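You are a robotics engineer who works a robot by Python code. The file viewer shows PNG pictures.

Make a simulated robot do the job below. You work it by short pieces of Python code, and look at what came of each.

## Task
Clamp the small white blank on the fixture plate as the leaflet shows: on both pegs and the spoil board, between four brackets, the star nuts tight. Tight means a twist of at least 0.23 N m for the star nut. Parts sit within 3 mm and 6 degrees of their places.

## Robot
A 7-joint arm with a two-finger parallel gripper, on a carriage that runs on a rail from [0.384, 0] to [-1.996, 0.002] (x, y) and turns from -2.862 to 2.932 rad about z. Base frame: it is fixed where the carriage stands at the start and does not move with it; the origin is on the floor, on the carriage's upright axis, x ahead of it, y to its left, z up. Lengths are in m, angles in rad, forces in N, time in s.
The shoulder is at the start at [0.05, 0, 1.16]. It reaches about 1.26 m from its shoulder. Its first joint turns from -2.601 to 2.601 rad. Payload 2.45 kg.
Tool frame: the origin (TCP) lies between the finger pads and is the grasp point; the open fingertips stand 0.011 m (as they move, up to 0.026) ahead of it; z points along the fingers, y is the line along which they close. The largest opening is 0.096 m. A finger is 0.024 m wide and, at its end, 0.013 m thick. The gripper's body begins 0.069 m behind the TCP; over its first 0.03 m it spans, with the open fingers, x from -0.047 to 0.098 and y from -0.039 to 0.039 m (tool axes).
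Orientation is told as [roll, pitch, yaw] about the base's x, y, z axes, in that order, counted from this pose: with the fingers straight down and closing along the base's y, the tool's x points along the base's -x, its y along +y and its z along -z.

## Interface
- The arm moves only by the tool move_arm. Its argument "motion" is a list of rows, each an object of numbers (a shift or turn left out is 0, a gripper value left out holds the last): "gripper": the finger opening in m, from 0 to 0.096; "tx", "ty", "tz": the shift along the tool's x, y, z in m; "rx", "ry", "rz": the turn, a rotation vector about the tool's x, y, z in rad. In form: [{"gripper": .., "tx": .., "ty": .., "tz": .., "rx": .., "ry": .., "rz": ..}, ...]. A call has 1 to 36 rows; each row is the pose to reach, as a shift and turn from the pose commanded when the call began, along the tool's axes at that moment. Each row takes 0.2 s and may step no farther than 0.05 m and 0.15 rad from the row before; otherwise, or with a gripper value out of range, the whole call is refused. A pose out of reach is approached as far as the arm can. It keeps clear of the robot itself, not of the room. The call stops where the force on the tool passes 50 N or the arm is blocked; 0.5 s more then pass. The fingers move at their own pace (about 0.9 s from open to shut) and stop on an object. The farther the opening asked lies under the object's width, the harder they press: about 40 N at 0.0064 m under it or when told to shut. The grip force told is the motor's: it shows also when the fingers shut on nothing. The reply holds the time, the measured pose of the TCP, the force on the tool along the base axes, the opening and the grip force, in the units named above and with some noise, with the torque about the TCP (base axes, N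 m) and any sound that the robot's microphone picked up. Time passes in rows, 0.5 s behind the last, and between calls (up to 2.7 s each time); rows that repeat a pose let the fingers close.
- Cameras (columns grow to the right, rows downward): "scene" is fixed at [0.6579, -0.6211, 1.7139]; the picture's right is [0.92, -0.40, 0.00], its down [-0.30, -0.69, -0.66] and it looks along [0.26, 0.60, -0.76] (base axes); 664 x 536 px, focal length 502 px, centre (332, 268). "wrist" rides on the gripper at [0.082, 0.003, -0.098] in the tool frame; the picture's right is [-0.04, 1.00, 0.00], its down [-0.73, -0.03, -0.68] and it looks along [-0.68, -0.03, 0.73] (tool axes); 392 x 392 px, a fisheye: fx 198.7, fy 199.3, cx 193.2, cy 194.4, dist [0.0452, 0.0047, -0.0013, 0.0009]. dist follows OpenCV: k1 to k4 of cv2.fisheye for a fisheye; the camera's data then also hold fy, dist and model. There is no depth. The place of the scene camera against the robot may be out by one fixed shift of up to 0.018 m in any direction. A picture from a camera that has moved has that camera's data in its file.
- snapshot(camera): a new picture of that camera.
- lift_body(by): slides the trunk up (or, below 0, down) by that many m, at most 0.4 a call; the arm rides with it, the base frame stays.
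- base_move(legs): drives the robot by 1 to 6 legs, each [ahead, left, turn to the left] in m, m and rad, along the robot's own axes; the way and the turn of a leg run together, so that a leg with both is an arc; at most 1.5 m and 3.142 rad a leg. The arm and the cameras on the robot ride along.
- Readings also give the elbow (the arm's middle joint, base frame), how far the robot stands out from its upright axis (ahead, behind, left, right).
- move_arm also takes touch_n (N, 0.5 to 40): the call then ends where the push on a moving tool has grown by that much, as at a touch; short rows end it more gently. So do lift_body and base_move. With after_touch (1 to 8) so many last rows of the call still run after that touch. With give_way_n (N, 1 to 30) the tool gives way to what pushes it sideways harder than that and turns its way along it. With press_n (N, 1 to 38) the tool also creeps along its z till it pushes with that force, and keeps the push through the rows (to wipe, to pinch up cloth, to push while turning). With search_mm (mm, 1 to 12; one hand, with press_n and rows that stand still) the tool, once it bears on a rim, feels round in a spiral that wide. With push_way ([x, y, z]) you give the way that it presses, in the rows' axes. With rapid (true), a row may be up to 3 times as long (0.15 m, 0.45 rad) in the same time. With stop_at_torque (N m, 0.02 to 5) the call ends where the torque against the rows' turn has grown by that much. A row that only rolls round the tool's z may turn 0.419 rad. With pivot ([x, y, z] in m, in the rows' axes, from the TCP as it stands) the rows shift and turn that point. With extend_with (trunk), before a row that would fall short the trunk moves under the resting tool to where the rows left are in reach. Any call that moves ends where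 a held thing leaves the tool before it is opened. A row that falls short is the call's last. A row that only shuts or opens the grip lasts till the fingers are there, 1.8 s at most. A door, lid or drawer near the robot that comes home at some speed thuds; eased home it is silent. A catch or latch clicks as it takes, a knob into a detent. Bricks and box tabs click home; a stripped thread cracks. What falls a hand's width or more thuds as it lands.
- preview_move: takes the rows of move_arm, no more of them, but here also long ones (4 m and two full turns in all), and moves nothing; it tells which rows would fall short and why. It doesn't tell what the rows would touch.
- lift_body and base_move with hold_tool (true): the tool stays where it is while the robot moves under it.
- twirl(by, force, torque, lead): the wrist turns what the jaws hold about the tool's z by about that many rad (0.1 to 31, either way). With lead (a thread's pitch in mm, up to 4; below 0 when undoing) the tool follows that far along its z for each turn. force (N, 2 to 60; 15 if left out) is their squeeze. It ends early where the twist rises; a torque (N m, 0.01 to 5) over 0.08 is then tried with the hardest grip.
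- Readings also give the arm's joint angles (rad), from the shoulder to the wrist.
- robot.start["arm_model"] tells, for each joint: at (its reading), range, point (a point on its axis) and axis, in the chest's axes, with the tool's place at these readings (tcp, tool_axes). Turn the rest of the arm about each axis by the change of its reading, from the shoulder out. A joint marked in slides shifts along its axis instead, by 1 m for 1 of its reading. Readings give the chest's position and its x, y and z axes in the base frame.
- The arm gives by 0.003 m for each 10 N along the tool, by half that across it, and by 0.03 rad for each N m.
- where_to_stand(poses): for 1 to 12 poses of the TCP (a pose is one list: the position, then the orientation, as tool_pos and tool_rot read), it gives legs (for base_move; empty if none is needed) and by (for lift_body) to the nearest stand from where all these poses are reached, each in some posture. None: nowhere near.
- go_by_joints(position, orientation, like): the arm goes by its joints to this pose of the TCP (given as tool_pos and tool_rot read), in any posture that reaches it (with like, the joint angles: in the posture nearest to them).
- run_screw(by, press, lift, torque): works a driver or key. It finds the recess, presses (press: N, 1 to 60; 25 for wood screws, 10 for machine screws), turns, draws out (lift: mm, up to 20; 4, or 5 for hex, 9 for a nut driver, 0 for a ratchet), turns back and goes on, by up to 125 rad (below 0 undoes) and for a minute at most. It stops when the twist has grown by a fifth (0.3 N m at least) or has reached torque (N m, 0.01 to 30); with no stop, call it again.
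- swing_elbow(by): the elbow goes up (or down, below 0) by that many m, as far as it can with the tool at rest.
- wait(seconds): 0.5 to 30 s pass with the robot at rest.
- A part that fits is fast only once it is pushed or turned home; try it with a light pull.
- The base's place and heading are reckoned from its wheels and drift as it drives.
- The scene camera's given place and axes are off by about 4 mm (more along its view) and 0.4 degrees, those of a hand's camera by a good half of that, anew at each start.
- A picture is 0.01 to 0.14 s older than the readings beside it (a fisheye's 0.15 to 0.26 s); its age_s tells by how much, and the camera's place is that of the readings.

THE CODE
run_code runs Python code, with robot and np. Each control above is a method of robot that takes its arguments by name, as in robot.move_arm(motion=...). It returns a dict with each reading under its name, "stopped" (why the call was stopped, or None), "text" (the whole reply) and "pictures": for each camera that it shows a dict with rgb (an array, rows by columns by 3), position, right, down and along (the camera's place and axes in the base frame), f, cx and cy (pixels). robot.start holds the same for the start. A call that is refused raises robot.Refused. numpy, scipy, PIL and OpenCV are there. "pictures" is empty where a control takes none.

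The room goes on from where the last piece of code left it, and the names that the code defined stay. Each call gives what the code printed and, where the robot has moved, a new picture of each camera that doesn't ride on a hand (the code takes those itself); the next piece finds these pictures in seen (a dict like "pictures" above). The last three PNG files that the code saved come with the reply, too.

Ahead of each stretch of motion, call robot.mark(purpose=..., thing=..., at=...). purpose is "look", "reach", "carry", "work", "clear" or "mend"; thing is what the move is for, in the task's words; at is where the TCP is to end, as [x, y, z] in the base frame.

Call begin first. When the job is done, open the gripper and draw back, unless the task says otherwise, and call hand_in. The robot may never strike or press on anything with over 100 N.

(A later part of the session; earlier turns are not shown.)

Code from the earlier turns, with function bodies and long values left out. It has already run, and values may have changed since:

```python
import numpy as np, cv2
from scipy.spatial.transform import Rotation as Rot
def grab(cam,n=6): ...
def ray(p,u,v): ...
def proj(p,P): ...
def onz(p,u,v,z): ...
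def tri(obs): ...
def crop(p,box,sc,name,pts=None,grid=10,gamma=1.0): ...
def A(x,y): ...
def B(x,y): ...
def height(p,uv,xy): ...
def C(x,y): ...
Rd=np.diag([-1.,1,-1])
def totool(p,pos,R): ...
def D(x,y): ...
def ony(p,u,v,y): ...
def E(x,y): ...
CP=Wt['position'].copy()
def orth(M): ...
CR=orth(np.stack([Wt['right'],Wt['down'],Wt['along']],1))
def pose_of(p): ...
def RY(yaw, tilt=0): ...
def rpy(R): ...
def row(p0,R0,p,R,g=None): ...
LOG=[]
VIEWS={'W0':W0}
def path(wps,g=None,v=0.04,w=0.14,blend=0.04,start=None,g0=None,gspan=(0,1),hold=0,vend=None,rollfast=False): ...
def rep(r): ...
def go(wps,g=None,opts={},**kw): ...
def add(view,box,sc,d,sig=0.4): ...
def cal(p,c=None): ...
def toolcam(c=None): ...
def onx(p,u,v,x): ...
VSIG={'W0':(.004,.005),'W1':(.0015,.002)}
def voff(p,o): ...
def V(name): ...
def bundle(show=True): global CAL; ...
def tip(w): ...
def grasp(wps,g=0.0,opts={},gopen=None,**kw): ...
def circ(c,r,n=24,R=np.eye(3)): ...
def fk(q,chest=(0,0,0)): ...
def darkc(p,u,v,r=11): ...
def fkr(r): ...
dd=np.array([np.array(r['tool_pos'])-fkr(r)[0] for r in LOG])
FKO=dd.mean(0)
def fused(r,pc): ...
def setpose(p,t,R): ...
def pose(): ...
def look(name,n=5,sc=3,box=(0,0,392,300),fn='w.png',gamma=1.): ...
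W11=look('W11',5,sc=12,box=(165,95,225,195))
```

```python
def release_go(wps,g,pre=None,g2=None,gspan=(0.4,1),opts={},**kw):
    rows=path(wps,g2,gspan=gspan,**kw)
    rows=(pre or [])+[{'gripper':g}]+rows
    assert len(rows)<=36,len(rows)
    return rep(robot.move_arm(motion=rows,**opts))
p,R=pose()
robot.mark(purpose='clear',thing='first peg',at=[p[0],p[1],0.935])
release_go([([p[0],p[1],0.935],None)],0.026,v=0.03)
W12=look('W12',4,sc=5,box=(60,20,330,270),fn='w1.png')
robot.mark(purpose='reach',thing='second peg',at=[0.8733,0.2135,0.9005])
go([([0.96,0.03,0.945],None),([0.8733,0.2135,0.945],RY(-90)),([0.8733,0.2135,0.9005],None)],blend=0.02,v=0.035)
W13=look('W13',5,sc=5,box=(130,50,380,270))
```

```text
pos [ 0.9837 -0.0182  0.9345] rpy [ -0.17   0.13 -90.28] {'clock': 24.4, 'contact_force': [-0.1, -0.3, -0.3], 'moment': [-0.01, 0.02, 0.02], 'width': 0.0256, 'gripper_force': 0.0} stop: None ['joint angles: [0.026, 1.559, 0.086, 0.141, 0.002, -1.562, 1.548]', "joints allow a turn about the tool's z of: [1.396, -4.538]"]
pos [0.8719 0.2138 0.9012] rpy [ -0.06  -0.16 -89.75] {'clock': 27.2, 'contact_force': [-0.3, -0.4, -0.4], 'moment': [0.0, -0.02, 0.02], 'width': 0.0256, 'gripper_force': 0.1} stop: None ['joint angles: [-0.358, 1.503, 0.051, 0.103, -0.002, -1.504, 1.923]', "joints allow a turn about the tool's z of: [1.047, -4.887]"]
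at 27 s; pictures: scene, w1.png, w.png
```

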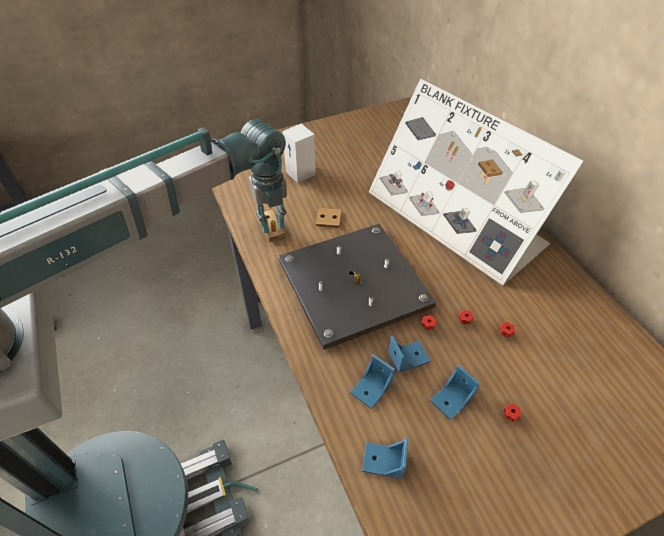

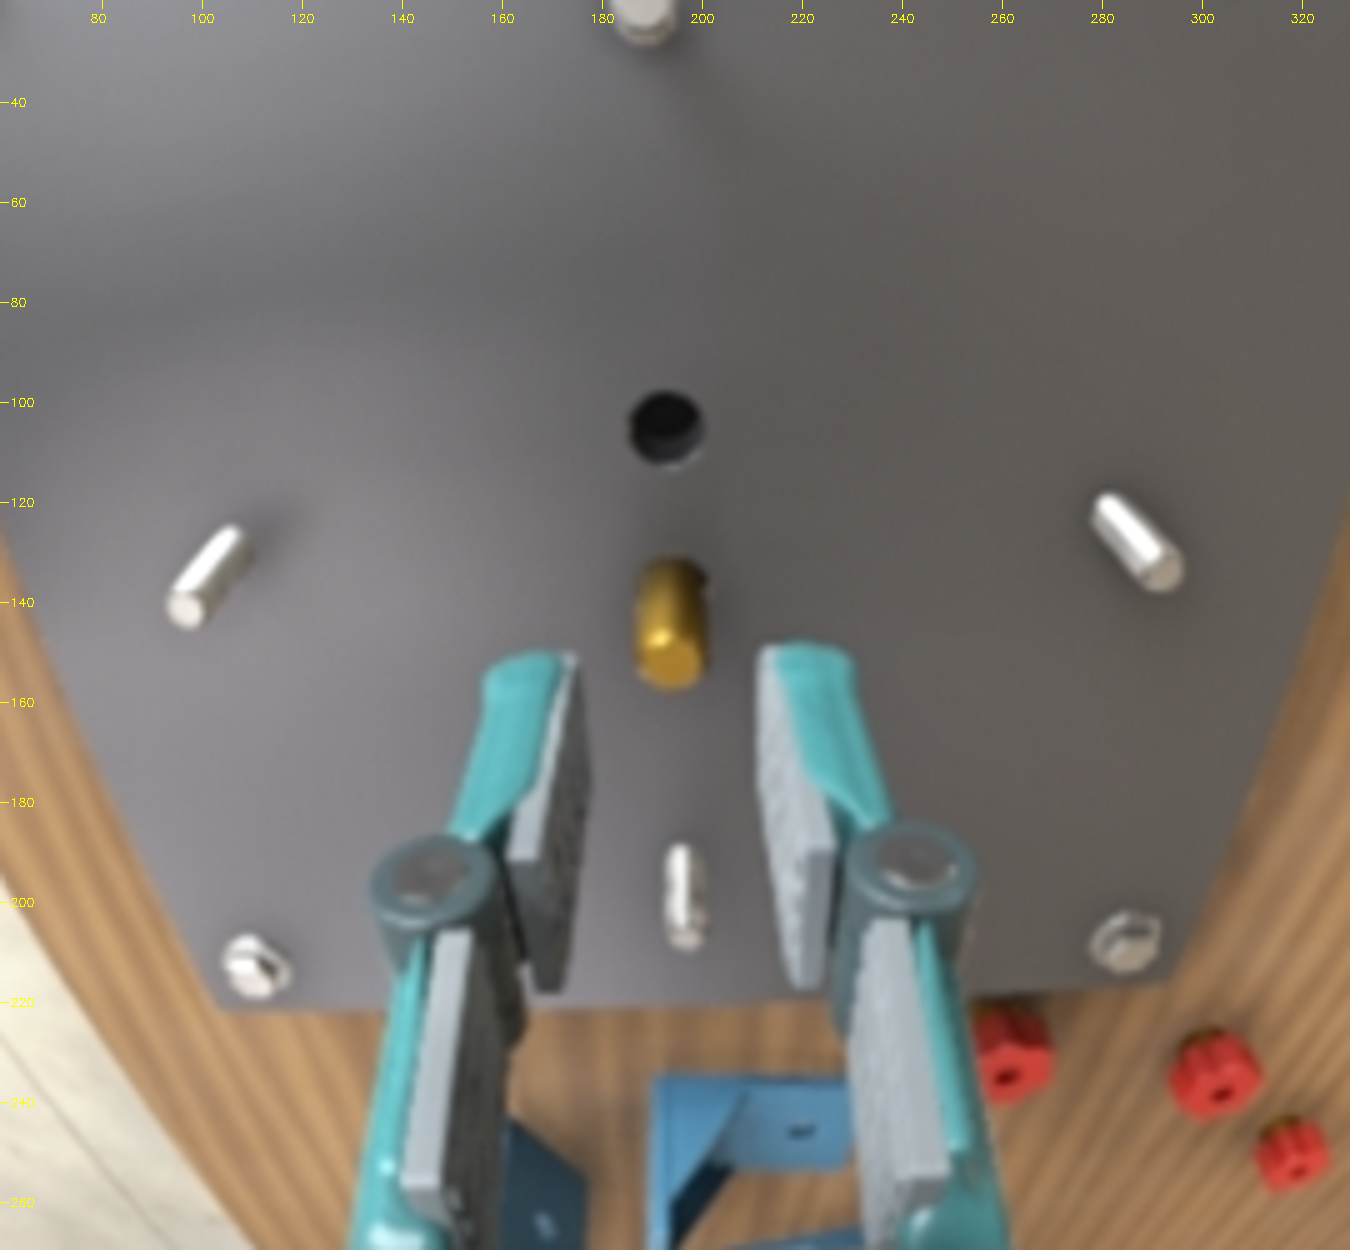

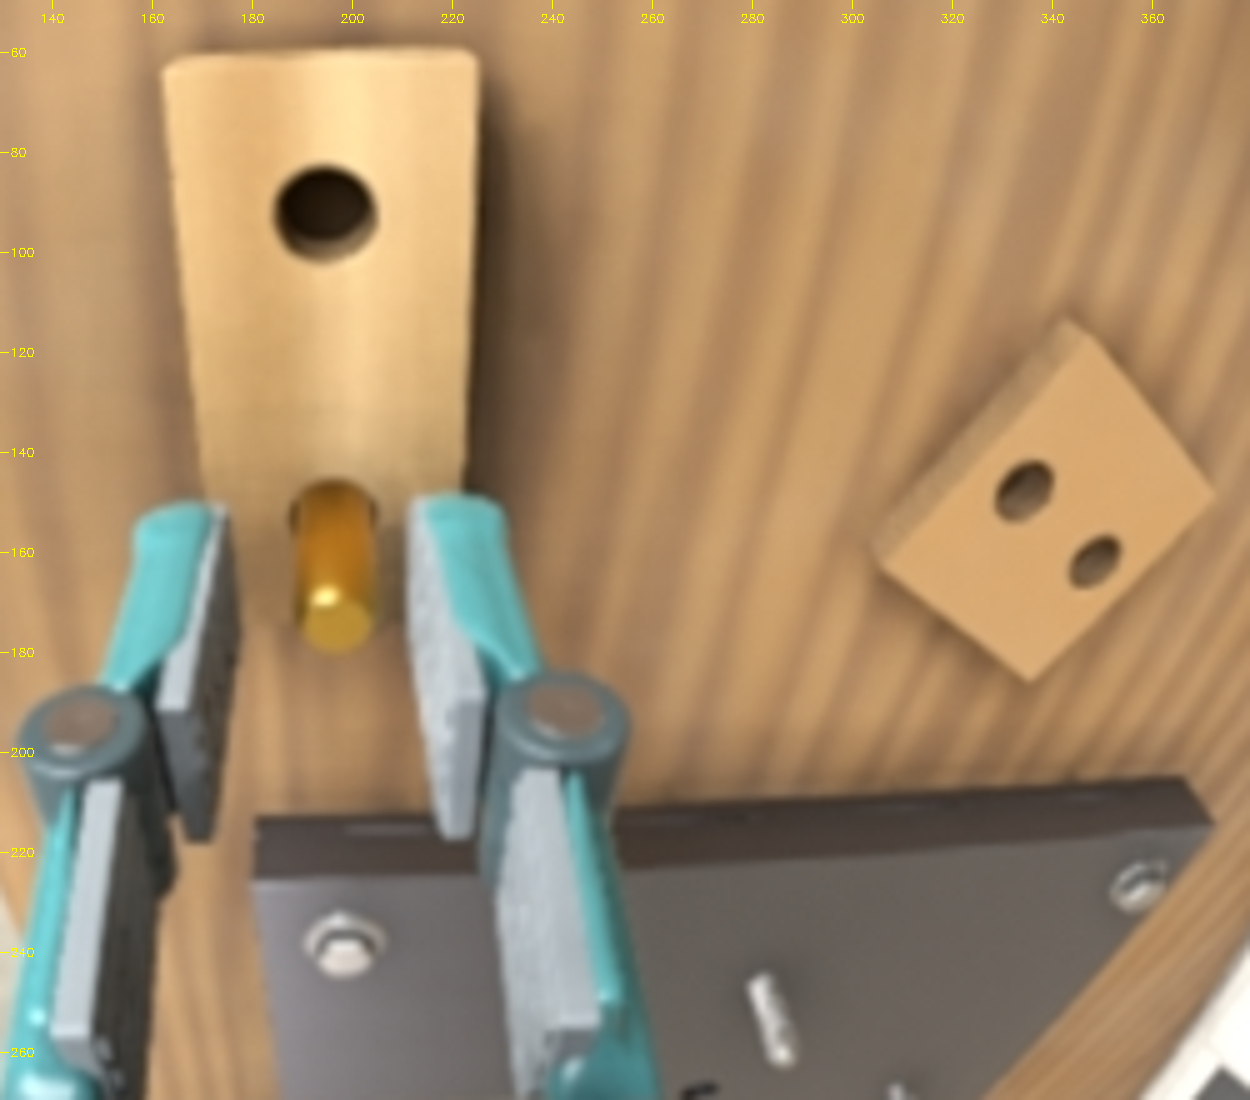

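```python
add('W13',(130,50),5,dict(peg2=(336,626),bh1=(1024,491),bh2=(1095,562),bc1=(1089,336),bc2=(1216,493),bc3=(1030,684),bc4=(880,565),cNL=(251,879),cFL=(1216,825),studL=(784,1058),boltNL=(344,960),boltFL=(1137,897)),0.35)
add('W12',(60,20),5,dict(holeL=(666,429),studN=(186,610),studF=(1163,571),studR=(687,940),cNR=(217,1010),cFR=(1168,982),boltFR=(1128,956),nut1=(1008,1075),nut2=(1222,1093),nut3=(1298,1170)),0.3)
p,R=pose()
grasp([([p[0]+0.0016,p[1],0.9005],None)],v=0.01)
robot.mark(purpose='carry',thing='second peg',at=[0.9838,0.0115,0.903])
p,R=pose()
go([([p[0],p[1],0.965],None),([0.9838,0.0115,0.965],RY(-90)),([0.9838,0.0115,0.925],None)],blend=0.025,v=0.035)
W14=look('W14',6,sc=12,box=(165,115,225,195))
```

```text
pos [0.8745 0.2134 0.8999] rpy [ -0.11  -0.14 -89.78] {'clock': 28.3, 'contact_force': [0.4, 0.2, 0.3], 'moment': [0.02, 0.0, 0.02], 'width': 0.012, 'gripper_force': 39.5} stop: None ['mean force: [0.31, 0.16, 0.29]', 'joint angles: [-0.356, 1.501, 0.052, 0.105, -0.002, -1.503, 1.922]', "joints allow a turn about the tool's z of: [1.047, -4.887]"]
pos [0.9817 0.0115 0.925 ] rpy [  0.21  -0.08 -90.24] {'clock': 31.2, 'contact_force': [0.5, -0.4, 0.0], 'moment': [0.0, -0.01, 0.0], 'width': 0.012, 'gripper_force': 40.4} stop: None ['joint angles: [-0.019, 1.545, 0.087, 0.136, -0.002, -1.541, 1.592]', "joints allow a turn about the tool's z of: [1.396, -4.538]"]
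at 31 s; pictures: scene, w.png
```

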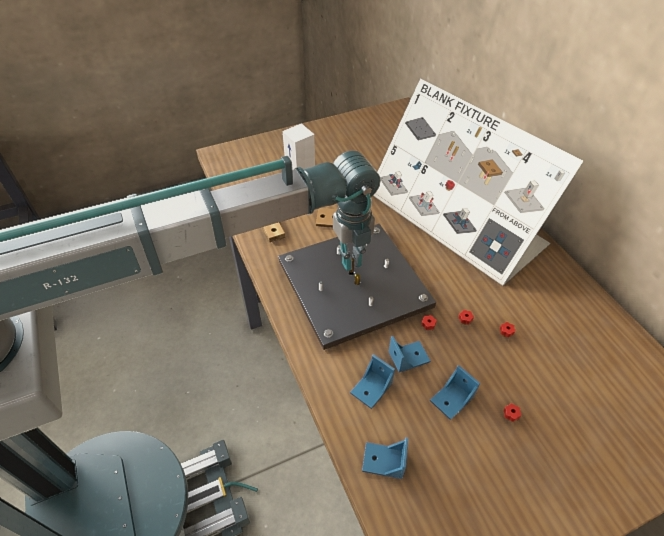

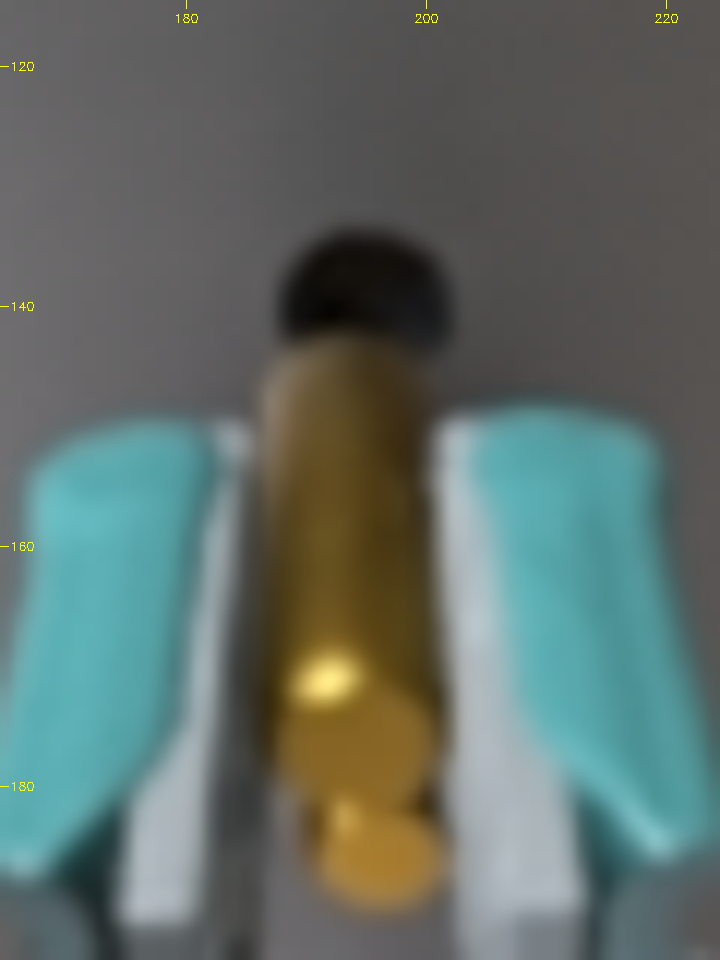

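```python
v=cal(W14);p,R=pose_of(W14)
h=onz(v,195.0,140.0,.8648);pb=p+R@np.array([-0.0010,-0.0003,0.051]);d=(h-pb);print(h,pb,d)
tg=p[:2]+d[:2]
r=go([([*tg,0.919],RY(-90)),([*tg,0.898],None)],v=0.005,blend=0,opts=dict(touch_n=6))
W15=look('W15',4,sc=12,box=(165,115,225,215))
```

```text
[0.9829 0.0132 0.8648] [0.9816 0.0105 0.874 ] [ 0.0013  0.0028 -0.0092]
pos [0.9844 0.0133 0.9019] rpy [ -0.14  -0.13 -89.97] {'clock': 33.6, 'contact_force': [-0.4, -2.4, 1.4], 'moment': [-0.09, 0.02, -0.01], 'width': 0.012, 'gripper_force': 40.0} stop: stopped in row 8: the force on the tool changed by as much as was asked; the commanded pose now lies on the row's line, as far along as the tool got ['joint angles: [-0.021, 1.511, 0.091, 0.138, -0.003, -1.513, 1.59]', "joints allow a turn about the tool's z of: [1.396, -4.538]", "stopped in row 8: the force on the tool changed by as much as was asked; the commanded pose now lies on the row's line, as far along as the tool got"]
at 34 s; pictures: scene, w.png
```

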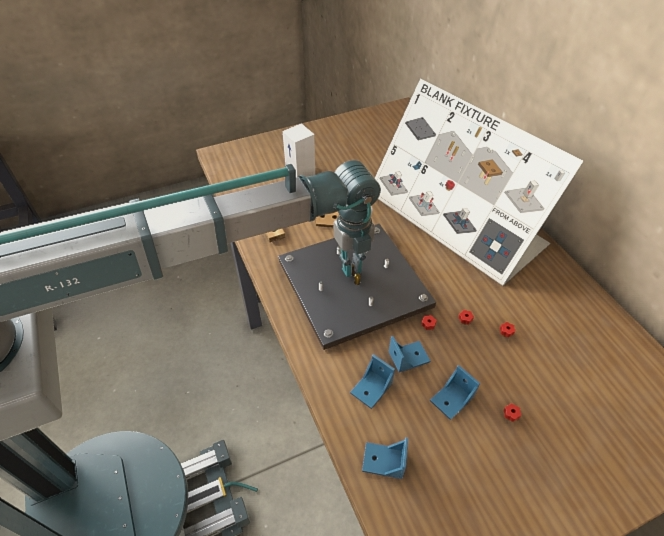

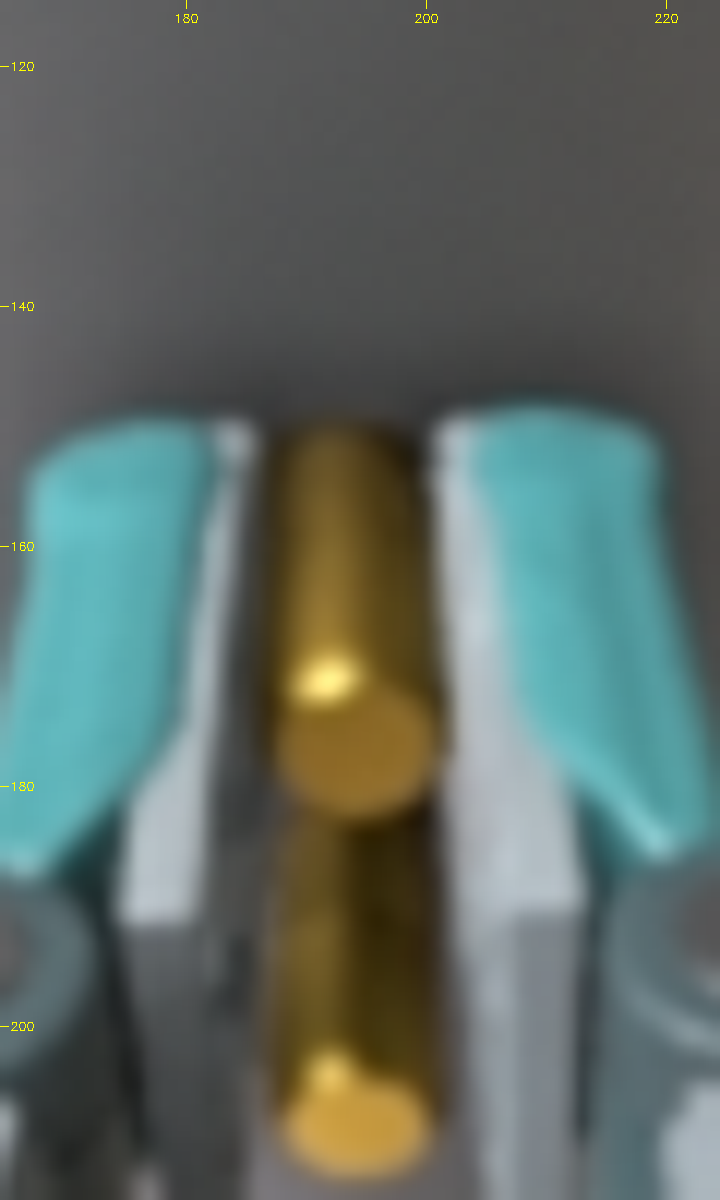

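```python
p,R=pose()
robot.mark(purpose='work',thing='second peg',at=list(map(float,p)))
r=rep(robot.move_arm(motion=[{'tz':0.0}]*6,press_n=22))
f=r['contact_force'][2];up=f*0.00042
robot.mark(purpose='clear',thing='second peg',at=[p[0],p[1],0.935])
r=rep(robot.move_arm(motion=[{'tz':-up/2},{'tz':-up},{'tz':-up},{'tz':-up,'gripper':0.03},{'tz':-up-0.012},{'tz':-up-0.028},{'tz':-up-0.035}]))
W16=look('W16',4,sc=5,box=(60,20,330,270),fn='w1.png')
robot.mark(purpose='reach',thing='spoil board',at=[1.014,0.2095,0.872])
go([([1.0,0.11,0.945],RY(-60)),([1.014,0.2095,0.905],RY(-30))],g=0.074,blend=0.05)
W17=look('W17',6,sc=5,box=(60,20,330,270))
```

```text
pos [0.9842 0.0124 0.9026] rpy [  0.13  -0.1  -89.94] {'clock': 34.9, 'contact_force': [-0.9, -3.1, 22.1], 'moment': [-0.04, 0.01, -0.01], 'width': 0.012, 'gripper_force': 39.9} stop: None ['mean force: [-0.1, -2.73, 16.74]', 'joint angles: [-0.021, 1.51, 0.091, 0.138, -0.002, -1.508, 1.59]', "joints allow a turn about the tool's z of: [1.396, -4.538]"]
pos [0.9838 0.0125 0.9361] rpy [  0.23   0.17 -89.99] {'clock': 37.2, 'contact_force': [0.6, 0.1, -0.3], 'moment': [-0.02, 0.04, 0.03], 'width': 0.0295, 'gripper_force': 0.1} stop: None ['joint angles: [-0.019, 1.56, 0.089, 0.136, 0.003, -1.557, 1.588]', "joints allow a turn about the tool's z of: [1.396, -4.538]"]
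pos [1.0145 0.2118 0.905 ] rpy [ -0.41   0.14 -29.67] {'clock': 39.6, 'contact_force': [-0.1, -0.2, 0.3], 'moment': [0.02, 0.02, -0.01], 'width': 0.0736, 'gripper_force': 0.0} stop: None ['joint angles: [-0.29, 1.52, 0.122, 0.168, -0.003, -1.527, 0.806]', "joints allow a turn about the tool's z of: [2.094, -3.665]"]
at 40 s; pictures: scene, w1.png, w.png
```

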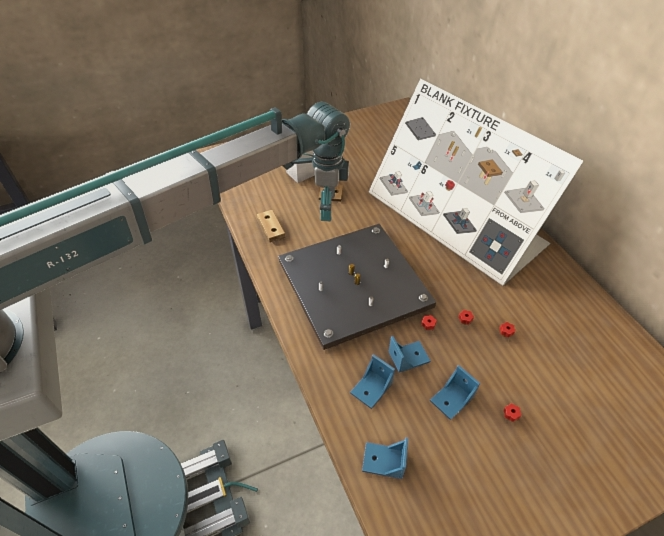

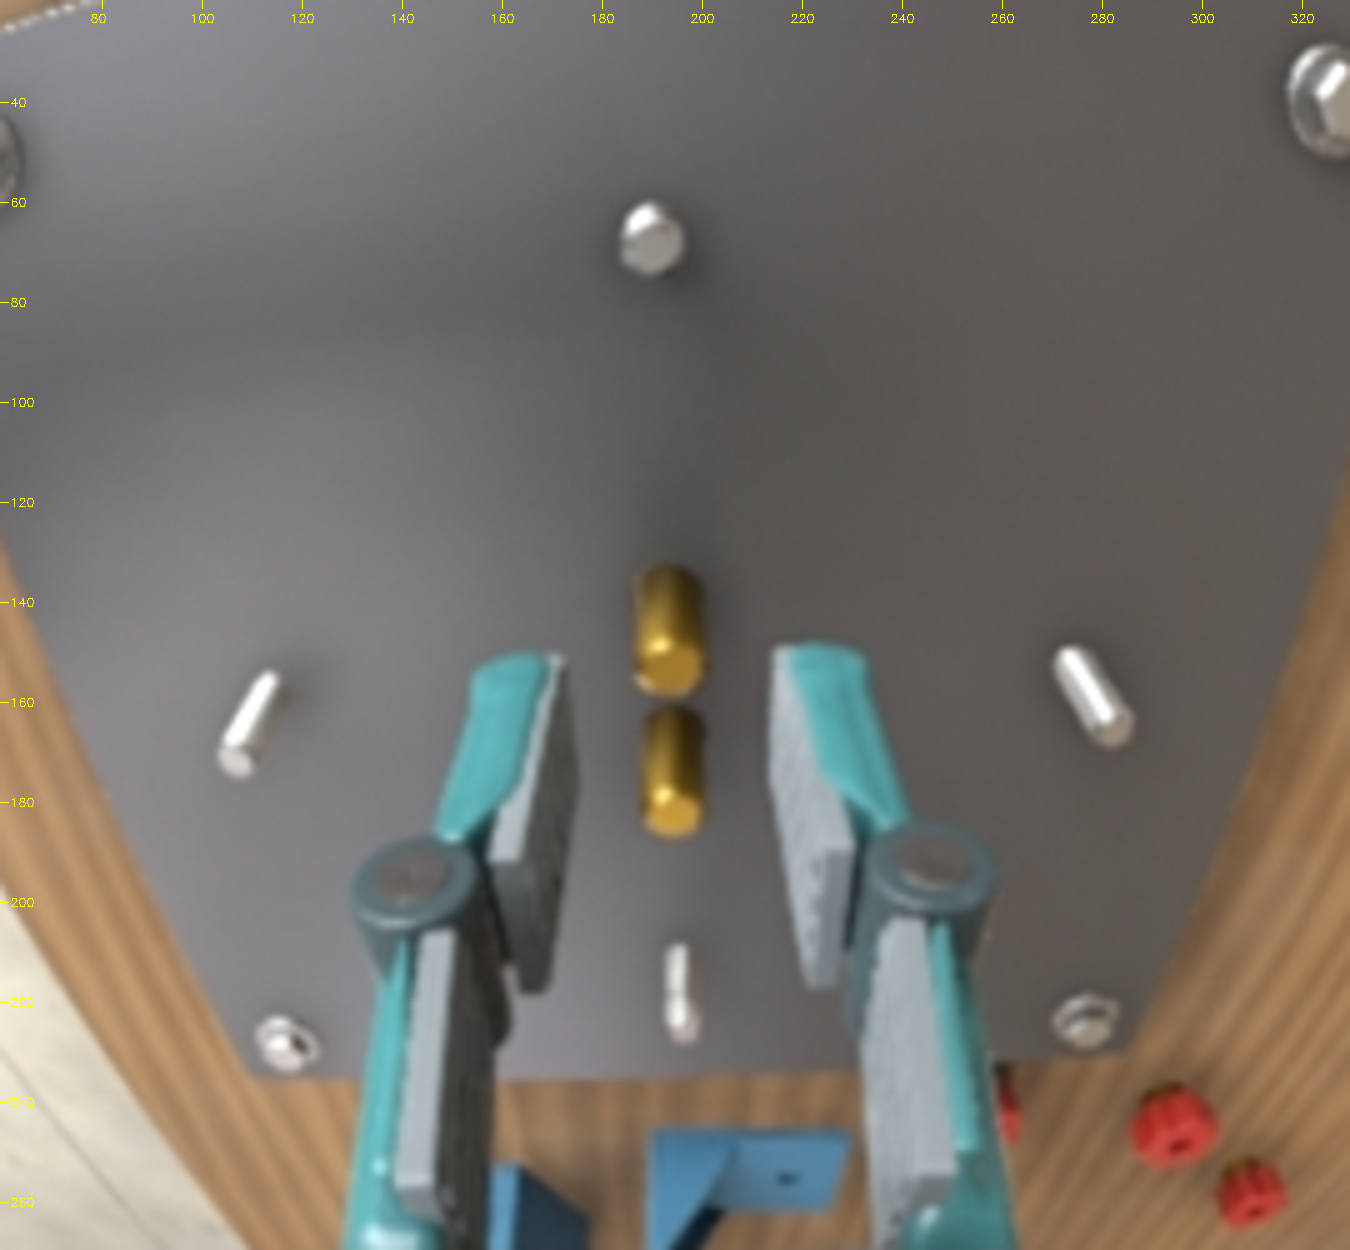

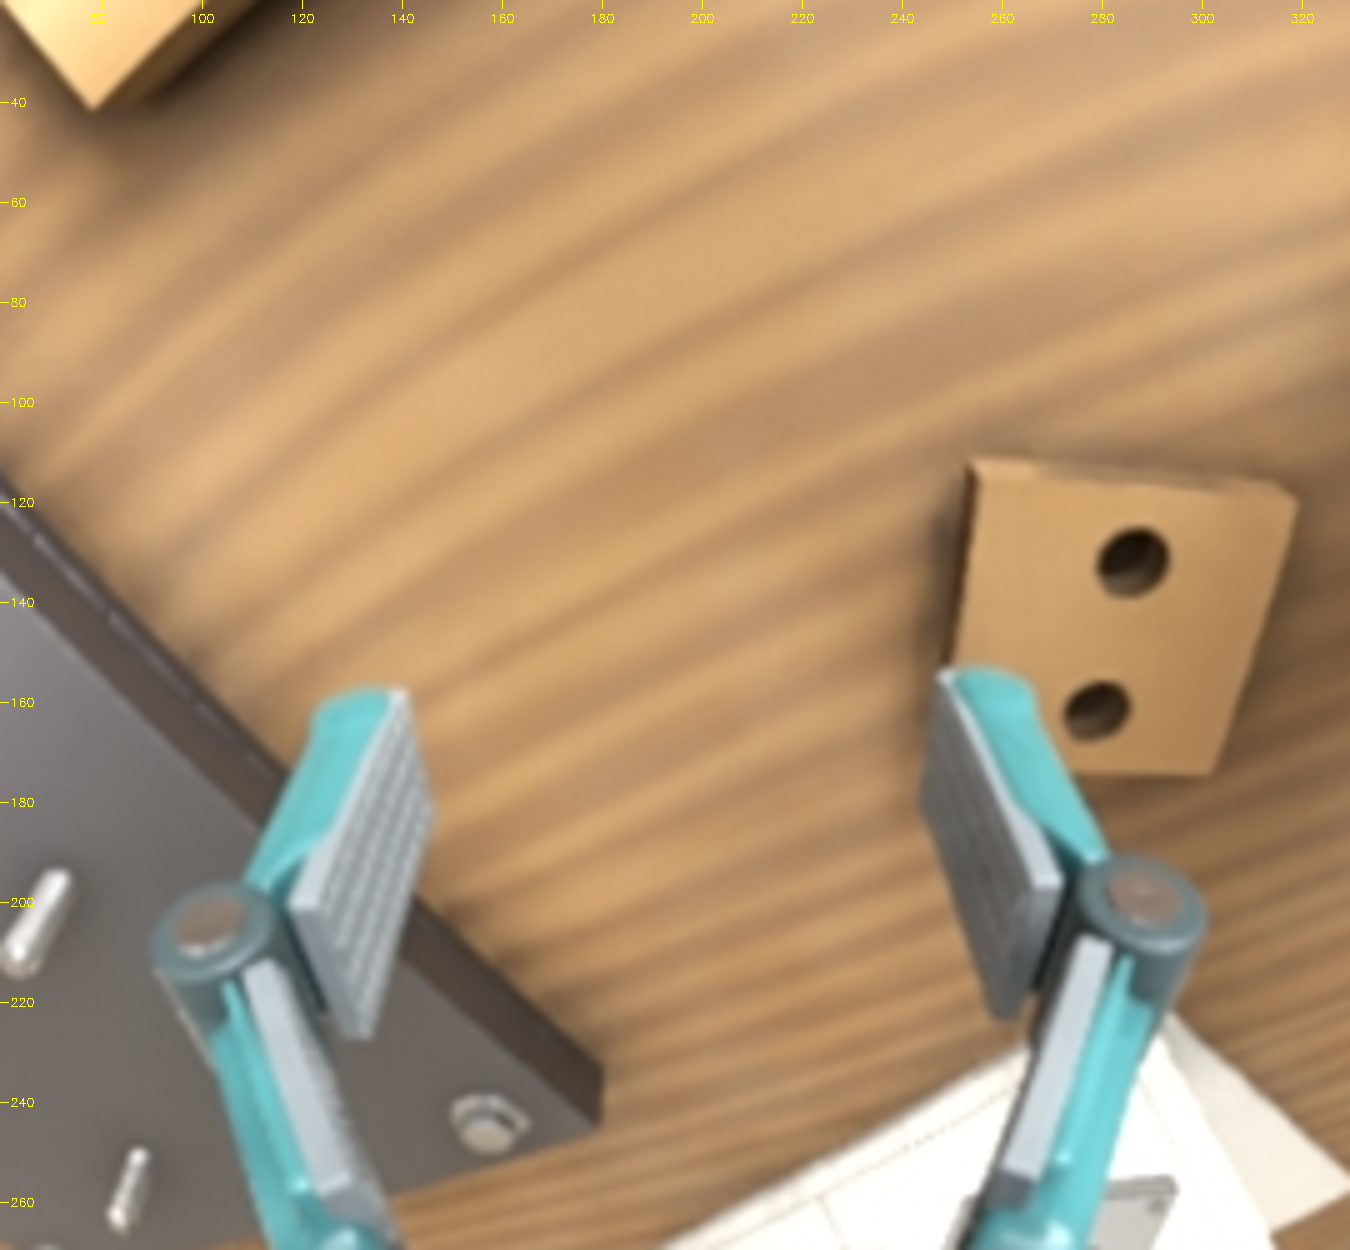

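```python
print(LOG[-1]['text'])
W17b=look('W17b',6,sc=3,box=(0,0,392,330))
S2=grab('scene',6);crop(S2,(235,110,445,355),5,'a.png')
add('W16',(60,20),5,dict(studL=(651,248),studN=(236,762),studF=(1114,730),studR=(684,1032),cNR=(254,1078),cFR=(1130,1050),boltFR=(1086,1034),nut2=(1183,1143),nut3=(1256,1210),pegL=(669,673),pegR=(674,817)),0.3)
add('W17',(60,20),5,dict(hc3=(93,112),cFL=(600,1128),boltFL=(488,1136),studL=(18,964),studF=(119,1222)),0.35)
for n in VIEWS:
    if n not in VSIG and n!='S': VSIG[n]=(.0005,.001)
bundle(('c','stud','hole','hc'))
v=cal(W17)
def F(x,y): return (60+x/5-.5,20+y/5-.5)
print([onz(v,*F(*q),.8555) for q in [(1133,563),(1097,712),(978,478),(1298,502),(1211,774)]])
```

```text
clock: 39.6
tool_pos: [1.0124, 0.2121, 0.9066]
tool_rot: [-0.006, 0.0, -0.518]
contact_force: [-0.1, -0.2, 0.3]
moment: [0.02, 0.02, -0.01]
width: 0.0736
gripper_force: 0.0
joint angles: [-0.29, 1.52, 0.122, 0.168, -0.003, -1.527, 0.806]
elbow: [0.9197, 0.1846, 1.1284]
joints allow a turn about the tool's z of: [2.094, -3.665]
trunk travel left (down, up): [-0.666, 0.044]
robot x, y, heading: [0.2471, -0.0022, -0.0]
stands out: [0.815, 2.454, 0.299, 0.219]
chest position: [0.248, 0.0004, 1.1597]
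chest axes: [[1.0, -0.0015, 0.0], [0.0015, 1.0, -0.0001], [0.0, 0.0001, 1.0]]
cal [ 1.2 -1.3  1.2 -2.2  1.4 -1.8 -7.2 -4.1  5.7 -5.3  1.2 -6.1] 
sd [0.7 0.2 0.9 1.5 2.1 1.6 4.  3.3 4.5 3.4 3.6 2.4] rms 0.7473643321728105
cFL [1.1132 0.1283 0.8663] [0.8 1.  1.2] maxerr 0.8
cFR [ 1.1133 -0.1316  0.8664] [0.8 1.3 1.2] maxerr 0.7
cNL [0.8539 0.1297 0.8663] [0.4 1.  1.1] maxerr 0.3
cNR [ 0.8532 -0.1321  0.8664] [0.8 1.2 1.2] maxerr 0.8
hc1 [0.8537 0.2839 0.8625] [0.4 0.8 1.5] maxerr 0.5
hc2 [0.894  0.2839 0.8626] [0.4 0.8 1.5] maxerr 0.3
hc3 [0.8938 0.1942 0.8633] [0.5 0.8 1.3] maxerr 0.7
hc4 [0.8537 0.1943 0.8633] [0.4 1.  1.3] maxerr 0.5
holeL [0.9831 0.0134 0.8664] [0.4 0.9 1.2] maxerr 0.4
holeR [ 0.9831 -0.0163  0.8663] [0.4 0.9 1.2] maxerr 0.4
studF [ 1.0632 -0.0013  0.8905] [0.5 0.9 1.1] maxerr 0.9
studL [0.9833 0.079  0.8905] [0.3 0.8 1.1] maxerr 0.5
studN [ 0.9029 -0.0016  0.8906] [0.5 0.9 1.1] maxerr 1.0
studR [ 0.983  -0.082   0.8907] [0.4 1.1 1.1] maxerr 0.3
[array([1.0379, 0.287 , 0.8555]), array([1.064 , 0.272 , 0.8555]), array([1.0116, 0.2684, 0.8555]), array([1.0405, 0.3188, 0.8555]), array([1.0906, 0.2899, 0.8555])]
at 40 s; pictures: w.png, a.png
```

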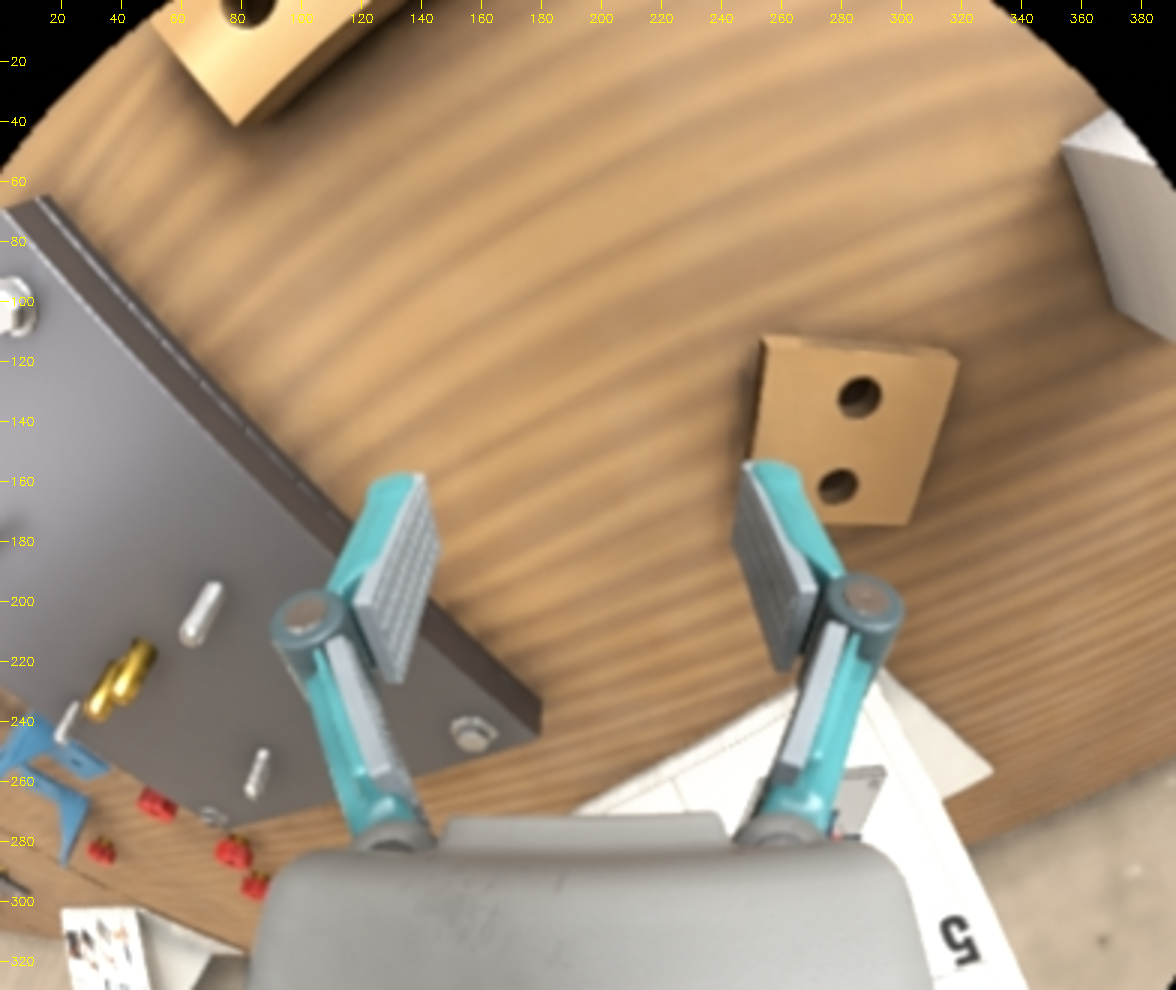

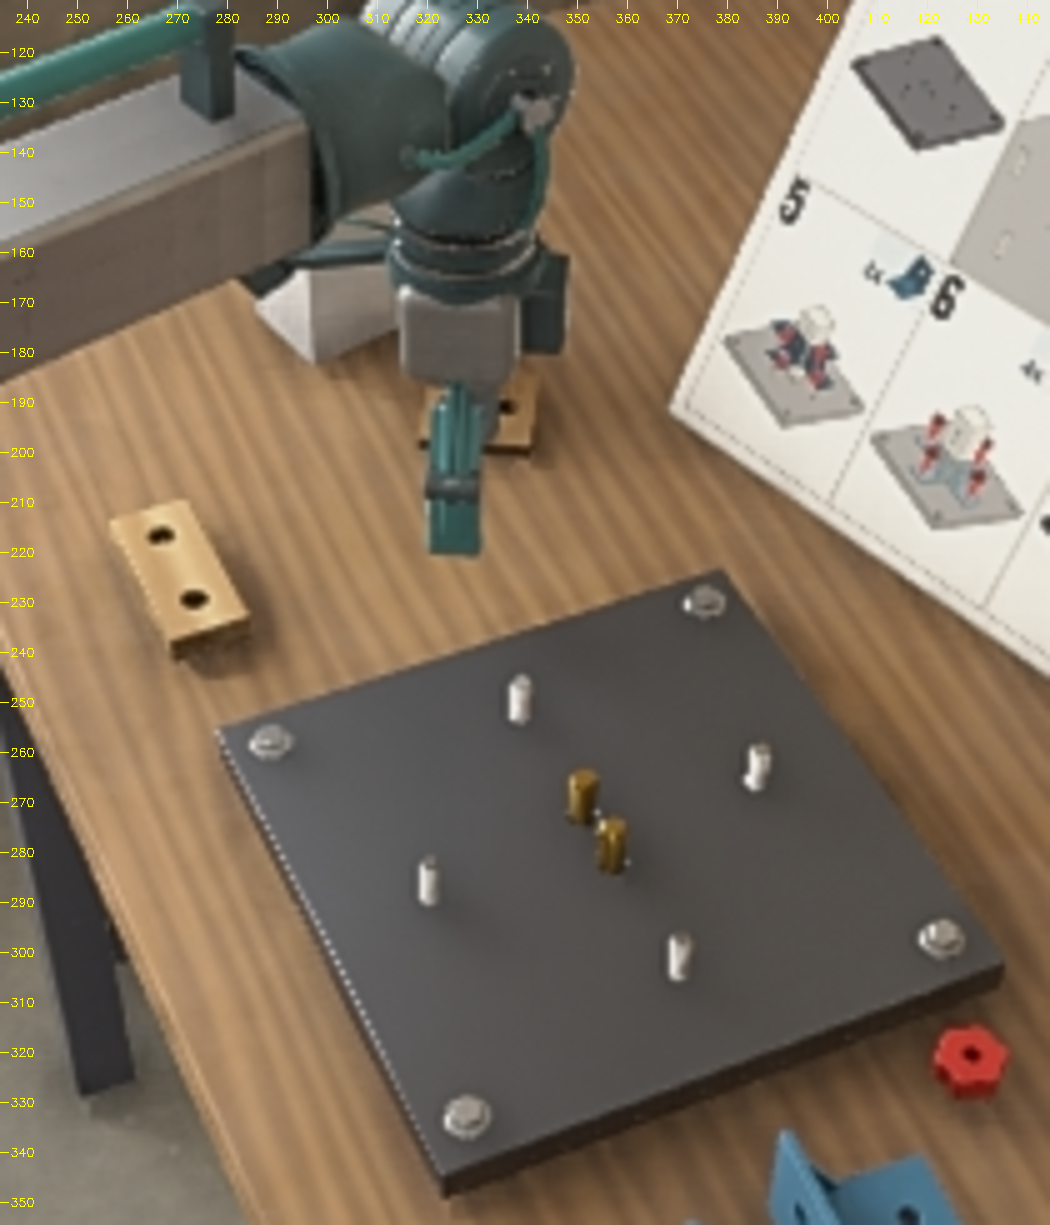

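```python
robot.mark(purpose='reach',thing='spoil board',at=[1.051,0.2795,0.872])
go([([1.051,0.2795,0.898],RY(-30)),([1.051,0.2795,0.886],None)],g=0.070,blend=0.02,v=0.03)
W18=look('W18',6,sc=7,box=(110,100,280,240))
```

```text
pos [1.0507 0.2772 0.8864] rpy [  0.03   0.16 -30.11] {'clock': 41.4, 'contact_force': [0.2, 0.4, 1.0], 'moment': [-0.03, 0.03, 0.04], 'width': 0.0696, 'gripper_force': 0.0} stop: None ['joint angles: [-0.354, 1.501, 0.15, 0.194, 0.003, -1.503, 0.878]', "joints allow a turn about the tool's z of: [2.094, -3.84]"]
at 41 s; pictures: scene, w.png
```

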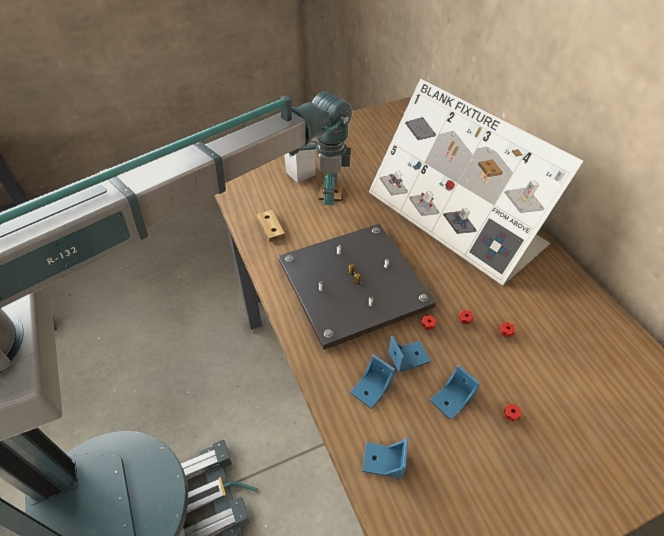

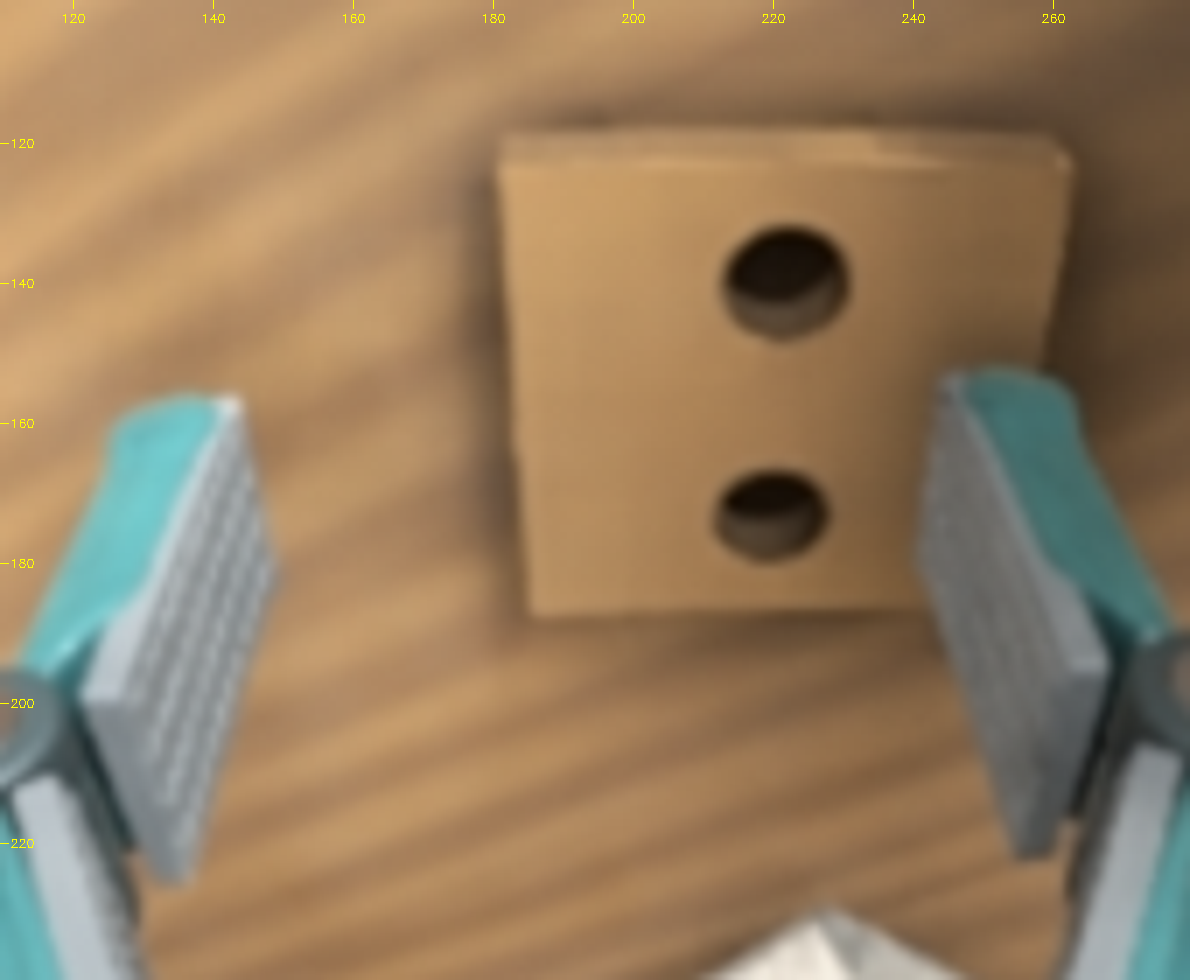

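```python
def G(x,y): return (110+x/7-.5,100+y/7-.5)
v=cal(W18)
q=[onz(v,*G(*q),.8555) for q in [(786,283),(771,516),(497,168),(1077,168),(530,617)]];print(q,np.linalg.norm(q[0]-q[1]),np.linalg.norm(q[2]-q[3]),np.linalg.norm(q[2]-q[4]))
print('hole dia',np.linalg.norm(onz(v,*G(721,287),.8555)-onz(v,*G(851,281),.8555)),'bottom',height(v,G(503,133),q[2]))
rep(robot.wait(seconds=0.5))
W19=look('W19',6,sc=7,box=(110,100,280,240))
print(darkc(W18,221.8,140,12),darkc(W19,221.8,140,12))
```

```text
[array([1.0453, 0.3037, 0.8555]), array([1.0708, 0.2885, 0.8555]), array([1.0192, 0.2858, 0.8555]), array([1.0485, 0.3354, 0.8555]), array([1.0686, 0.2568, 0.8555])] 0.029665882835749422 0.05757473662582772 0.05729762870645692
hole dia 0.013400406790695783 bottom [1.0193 0.2859 0.8459]
pos [1.0509 0.2773 0.8863] rpy [  0.1    0.14 -30.11] {'clock': 41.9, 'contact_force': [-0.6, 0.1, -0.3], 'moment': [-0.01, -0.03, -0.01], 'width': 0.0696, 'gripper_force': 0.1} stop: None ['mean force: [-0.29, -0.04, -0.01]', 'joint angles: [-0.354, 1.501, 0.15, 0.194, 0.003, -1.501, 0.878]']
(np.float64(222.82850581346415), np.float64(140.61234354146376)) (np.float64(222.87104272345374), np.float64(141.4929540804591))
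at 42 s; pictures: scene, w.png
```

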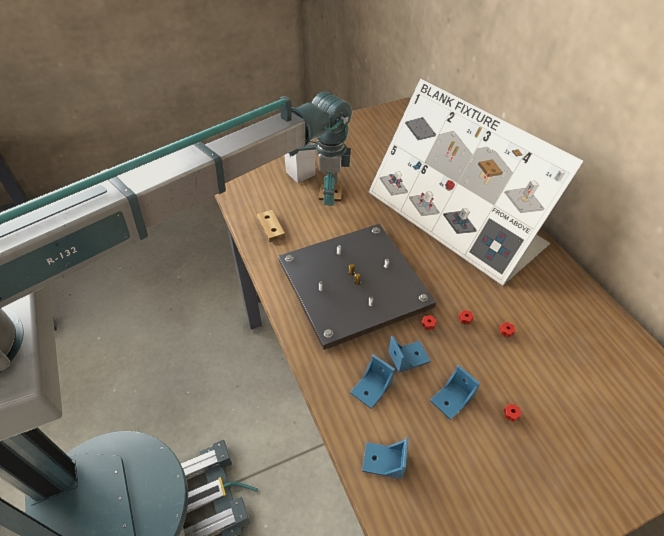

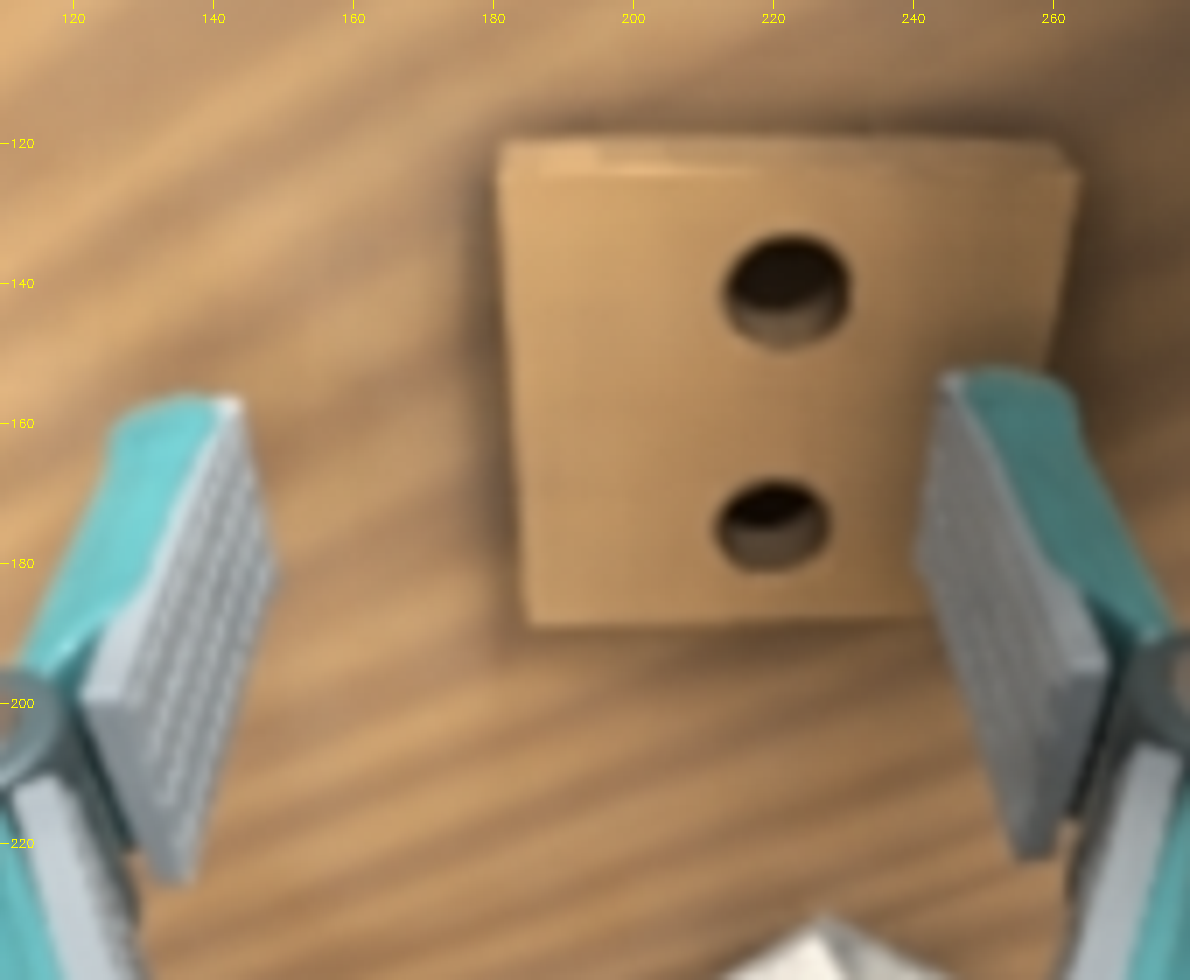

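```python
v=cal(W19)
q=[onz(v,*G(*q),.8565) for q in [(787,292),(772,526),(495,179),(1082,177),(527,629)]];print(q,np.linalg.norm(q[0]-q[1]),np.linalg.norm(q[2]-q[3]),np.linalg.norm(q[2]-q[4]))
print('bottom',height(v,G(503,142),q[2]))
ang=lambda d:np.degrees(np.arctan2(d[1],d[0]))
print(ang(q[1]-q[0]),ang(q[4]-q[2]),ang(q[3]-q[2])-90)
c=(q[0]+q[1])/2
robot.mark(purpose='reach',thing='spoil board',at=[c[0],c[1],0.871])
go([([c[0],c[1],0.882],RY(-30.4))],v=0.015,hold=1)
W20=look('W20',4,sc=7,box=(110,100,280,240),fn='w1.png')
go([([c[0],c[1],0.864],RY(-30.4))],v=0.004,opts=dict(touch_n=3))
W21=look('W21',4,sc=7,box=(110,100,280,240))
```

```text
[array([1.0458, 0.3036, 0.8565]), array([1.0715, 0.2884, 0.8565]), array([1.0199, 0.2854, 0.8565]), array([1.0492, 0.3355, 0.8565]), array([1.0694, 0.2561, 0.8565])] 0.029813144592395587 0.05802679302856367 0.05755651010056357
bottom [1.0201 0.2857 0.8465]
-30.680118208819714 -30.66524512845178 -30.381633242048352
pos [1.0581 0.2971 0.8826] rpy [  0.11   0.17 -30.59] {'clock': 43.1, 'contact_force': [-0.4, 0.0, 0.5], 'moment': [-0.01, 0.0, 0.01], 'width': 0.0696, 'gripper_force': 0.0} stop: None ['joint angles: [-0.374, 1.497, 0.157, 0.201, 0.003, -1.497, 0.906]', "joints allow a turn about the tool's z of: [2.094, -3.84]"]
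pos [1.0599 0.2973 0.8702] rpy [  0.04   0.07 -30.6 ] {'clock': 45.0, 'contact_force': [-0.4, 1.1, 0.4], 'moment': [-0.04, -0.03, 0.03], 'width': 0.0696, 'gripper_force': 0.0} stop: stopped in row 7: the force on the tool changed by as much as was asked; the commanded pose now lies on the row's line, as far along as the tool got ['joint angles: [-0.374, 1.482, 0.159, 0.202, 0.002, -1.482, 0.906]', "joints allow a turn about the tool's z of: [2.094, -3.84]", "stopped in row 7: the force on the tool changed by as much as was asked; the commanded pose now lies on the row's line, as far along as the tool got"]
at 45 s; pictures: scene, w1.png, w.png
```

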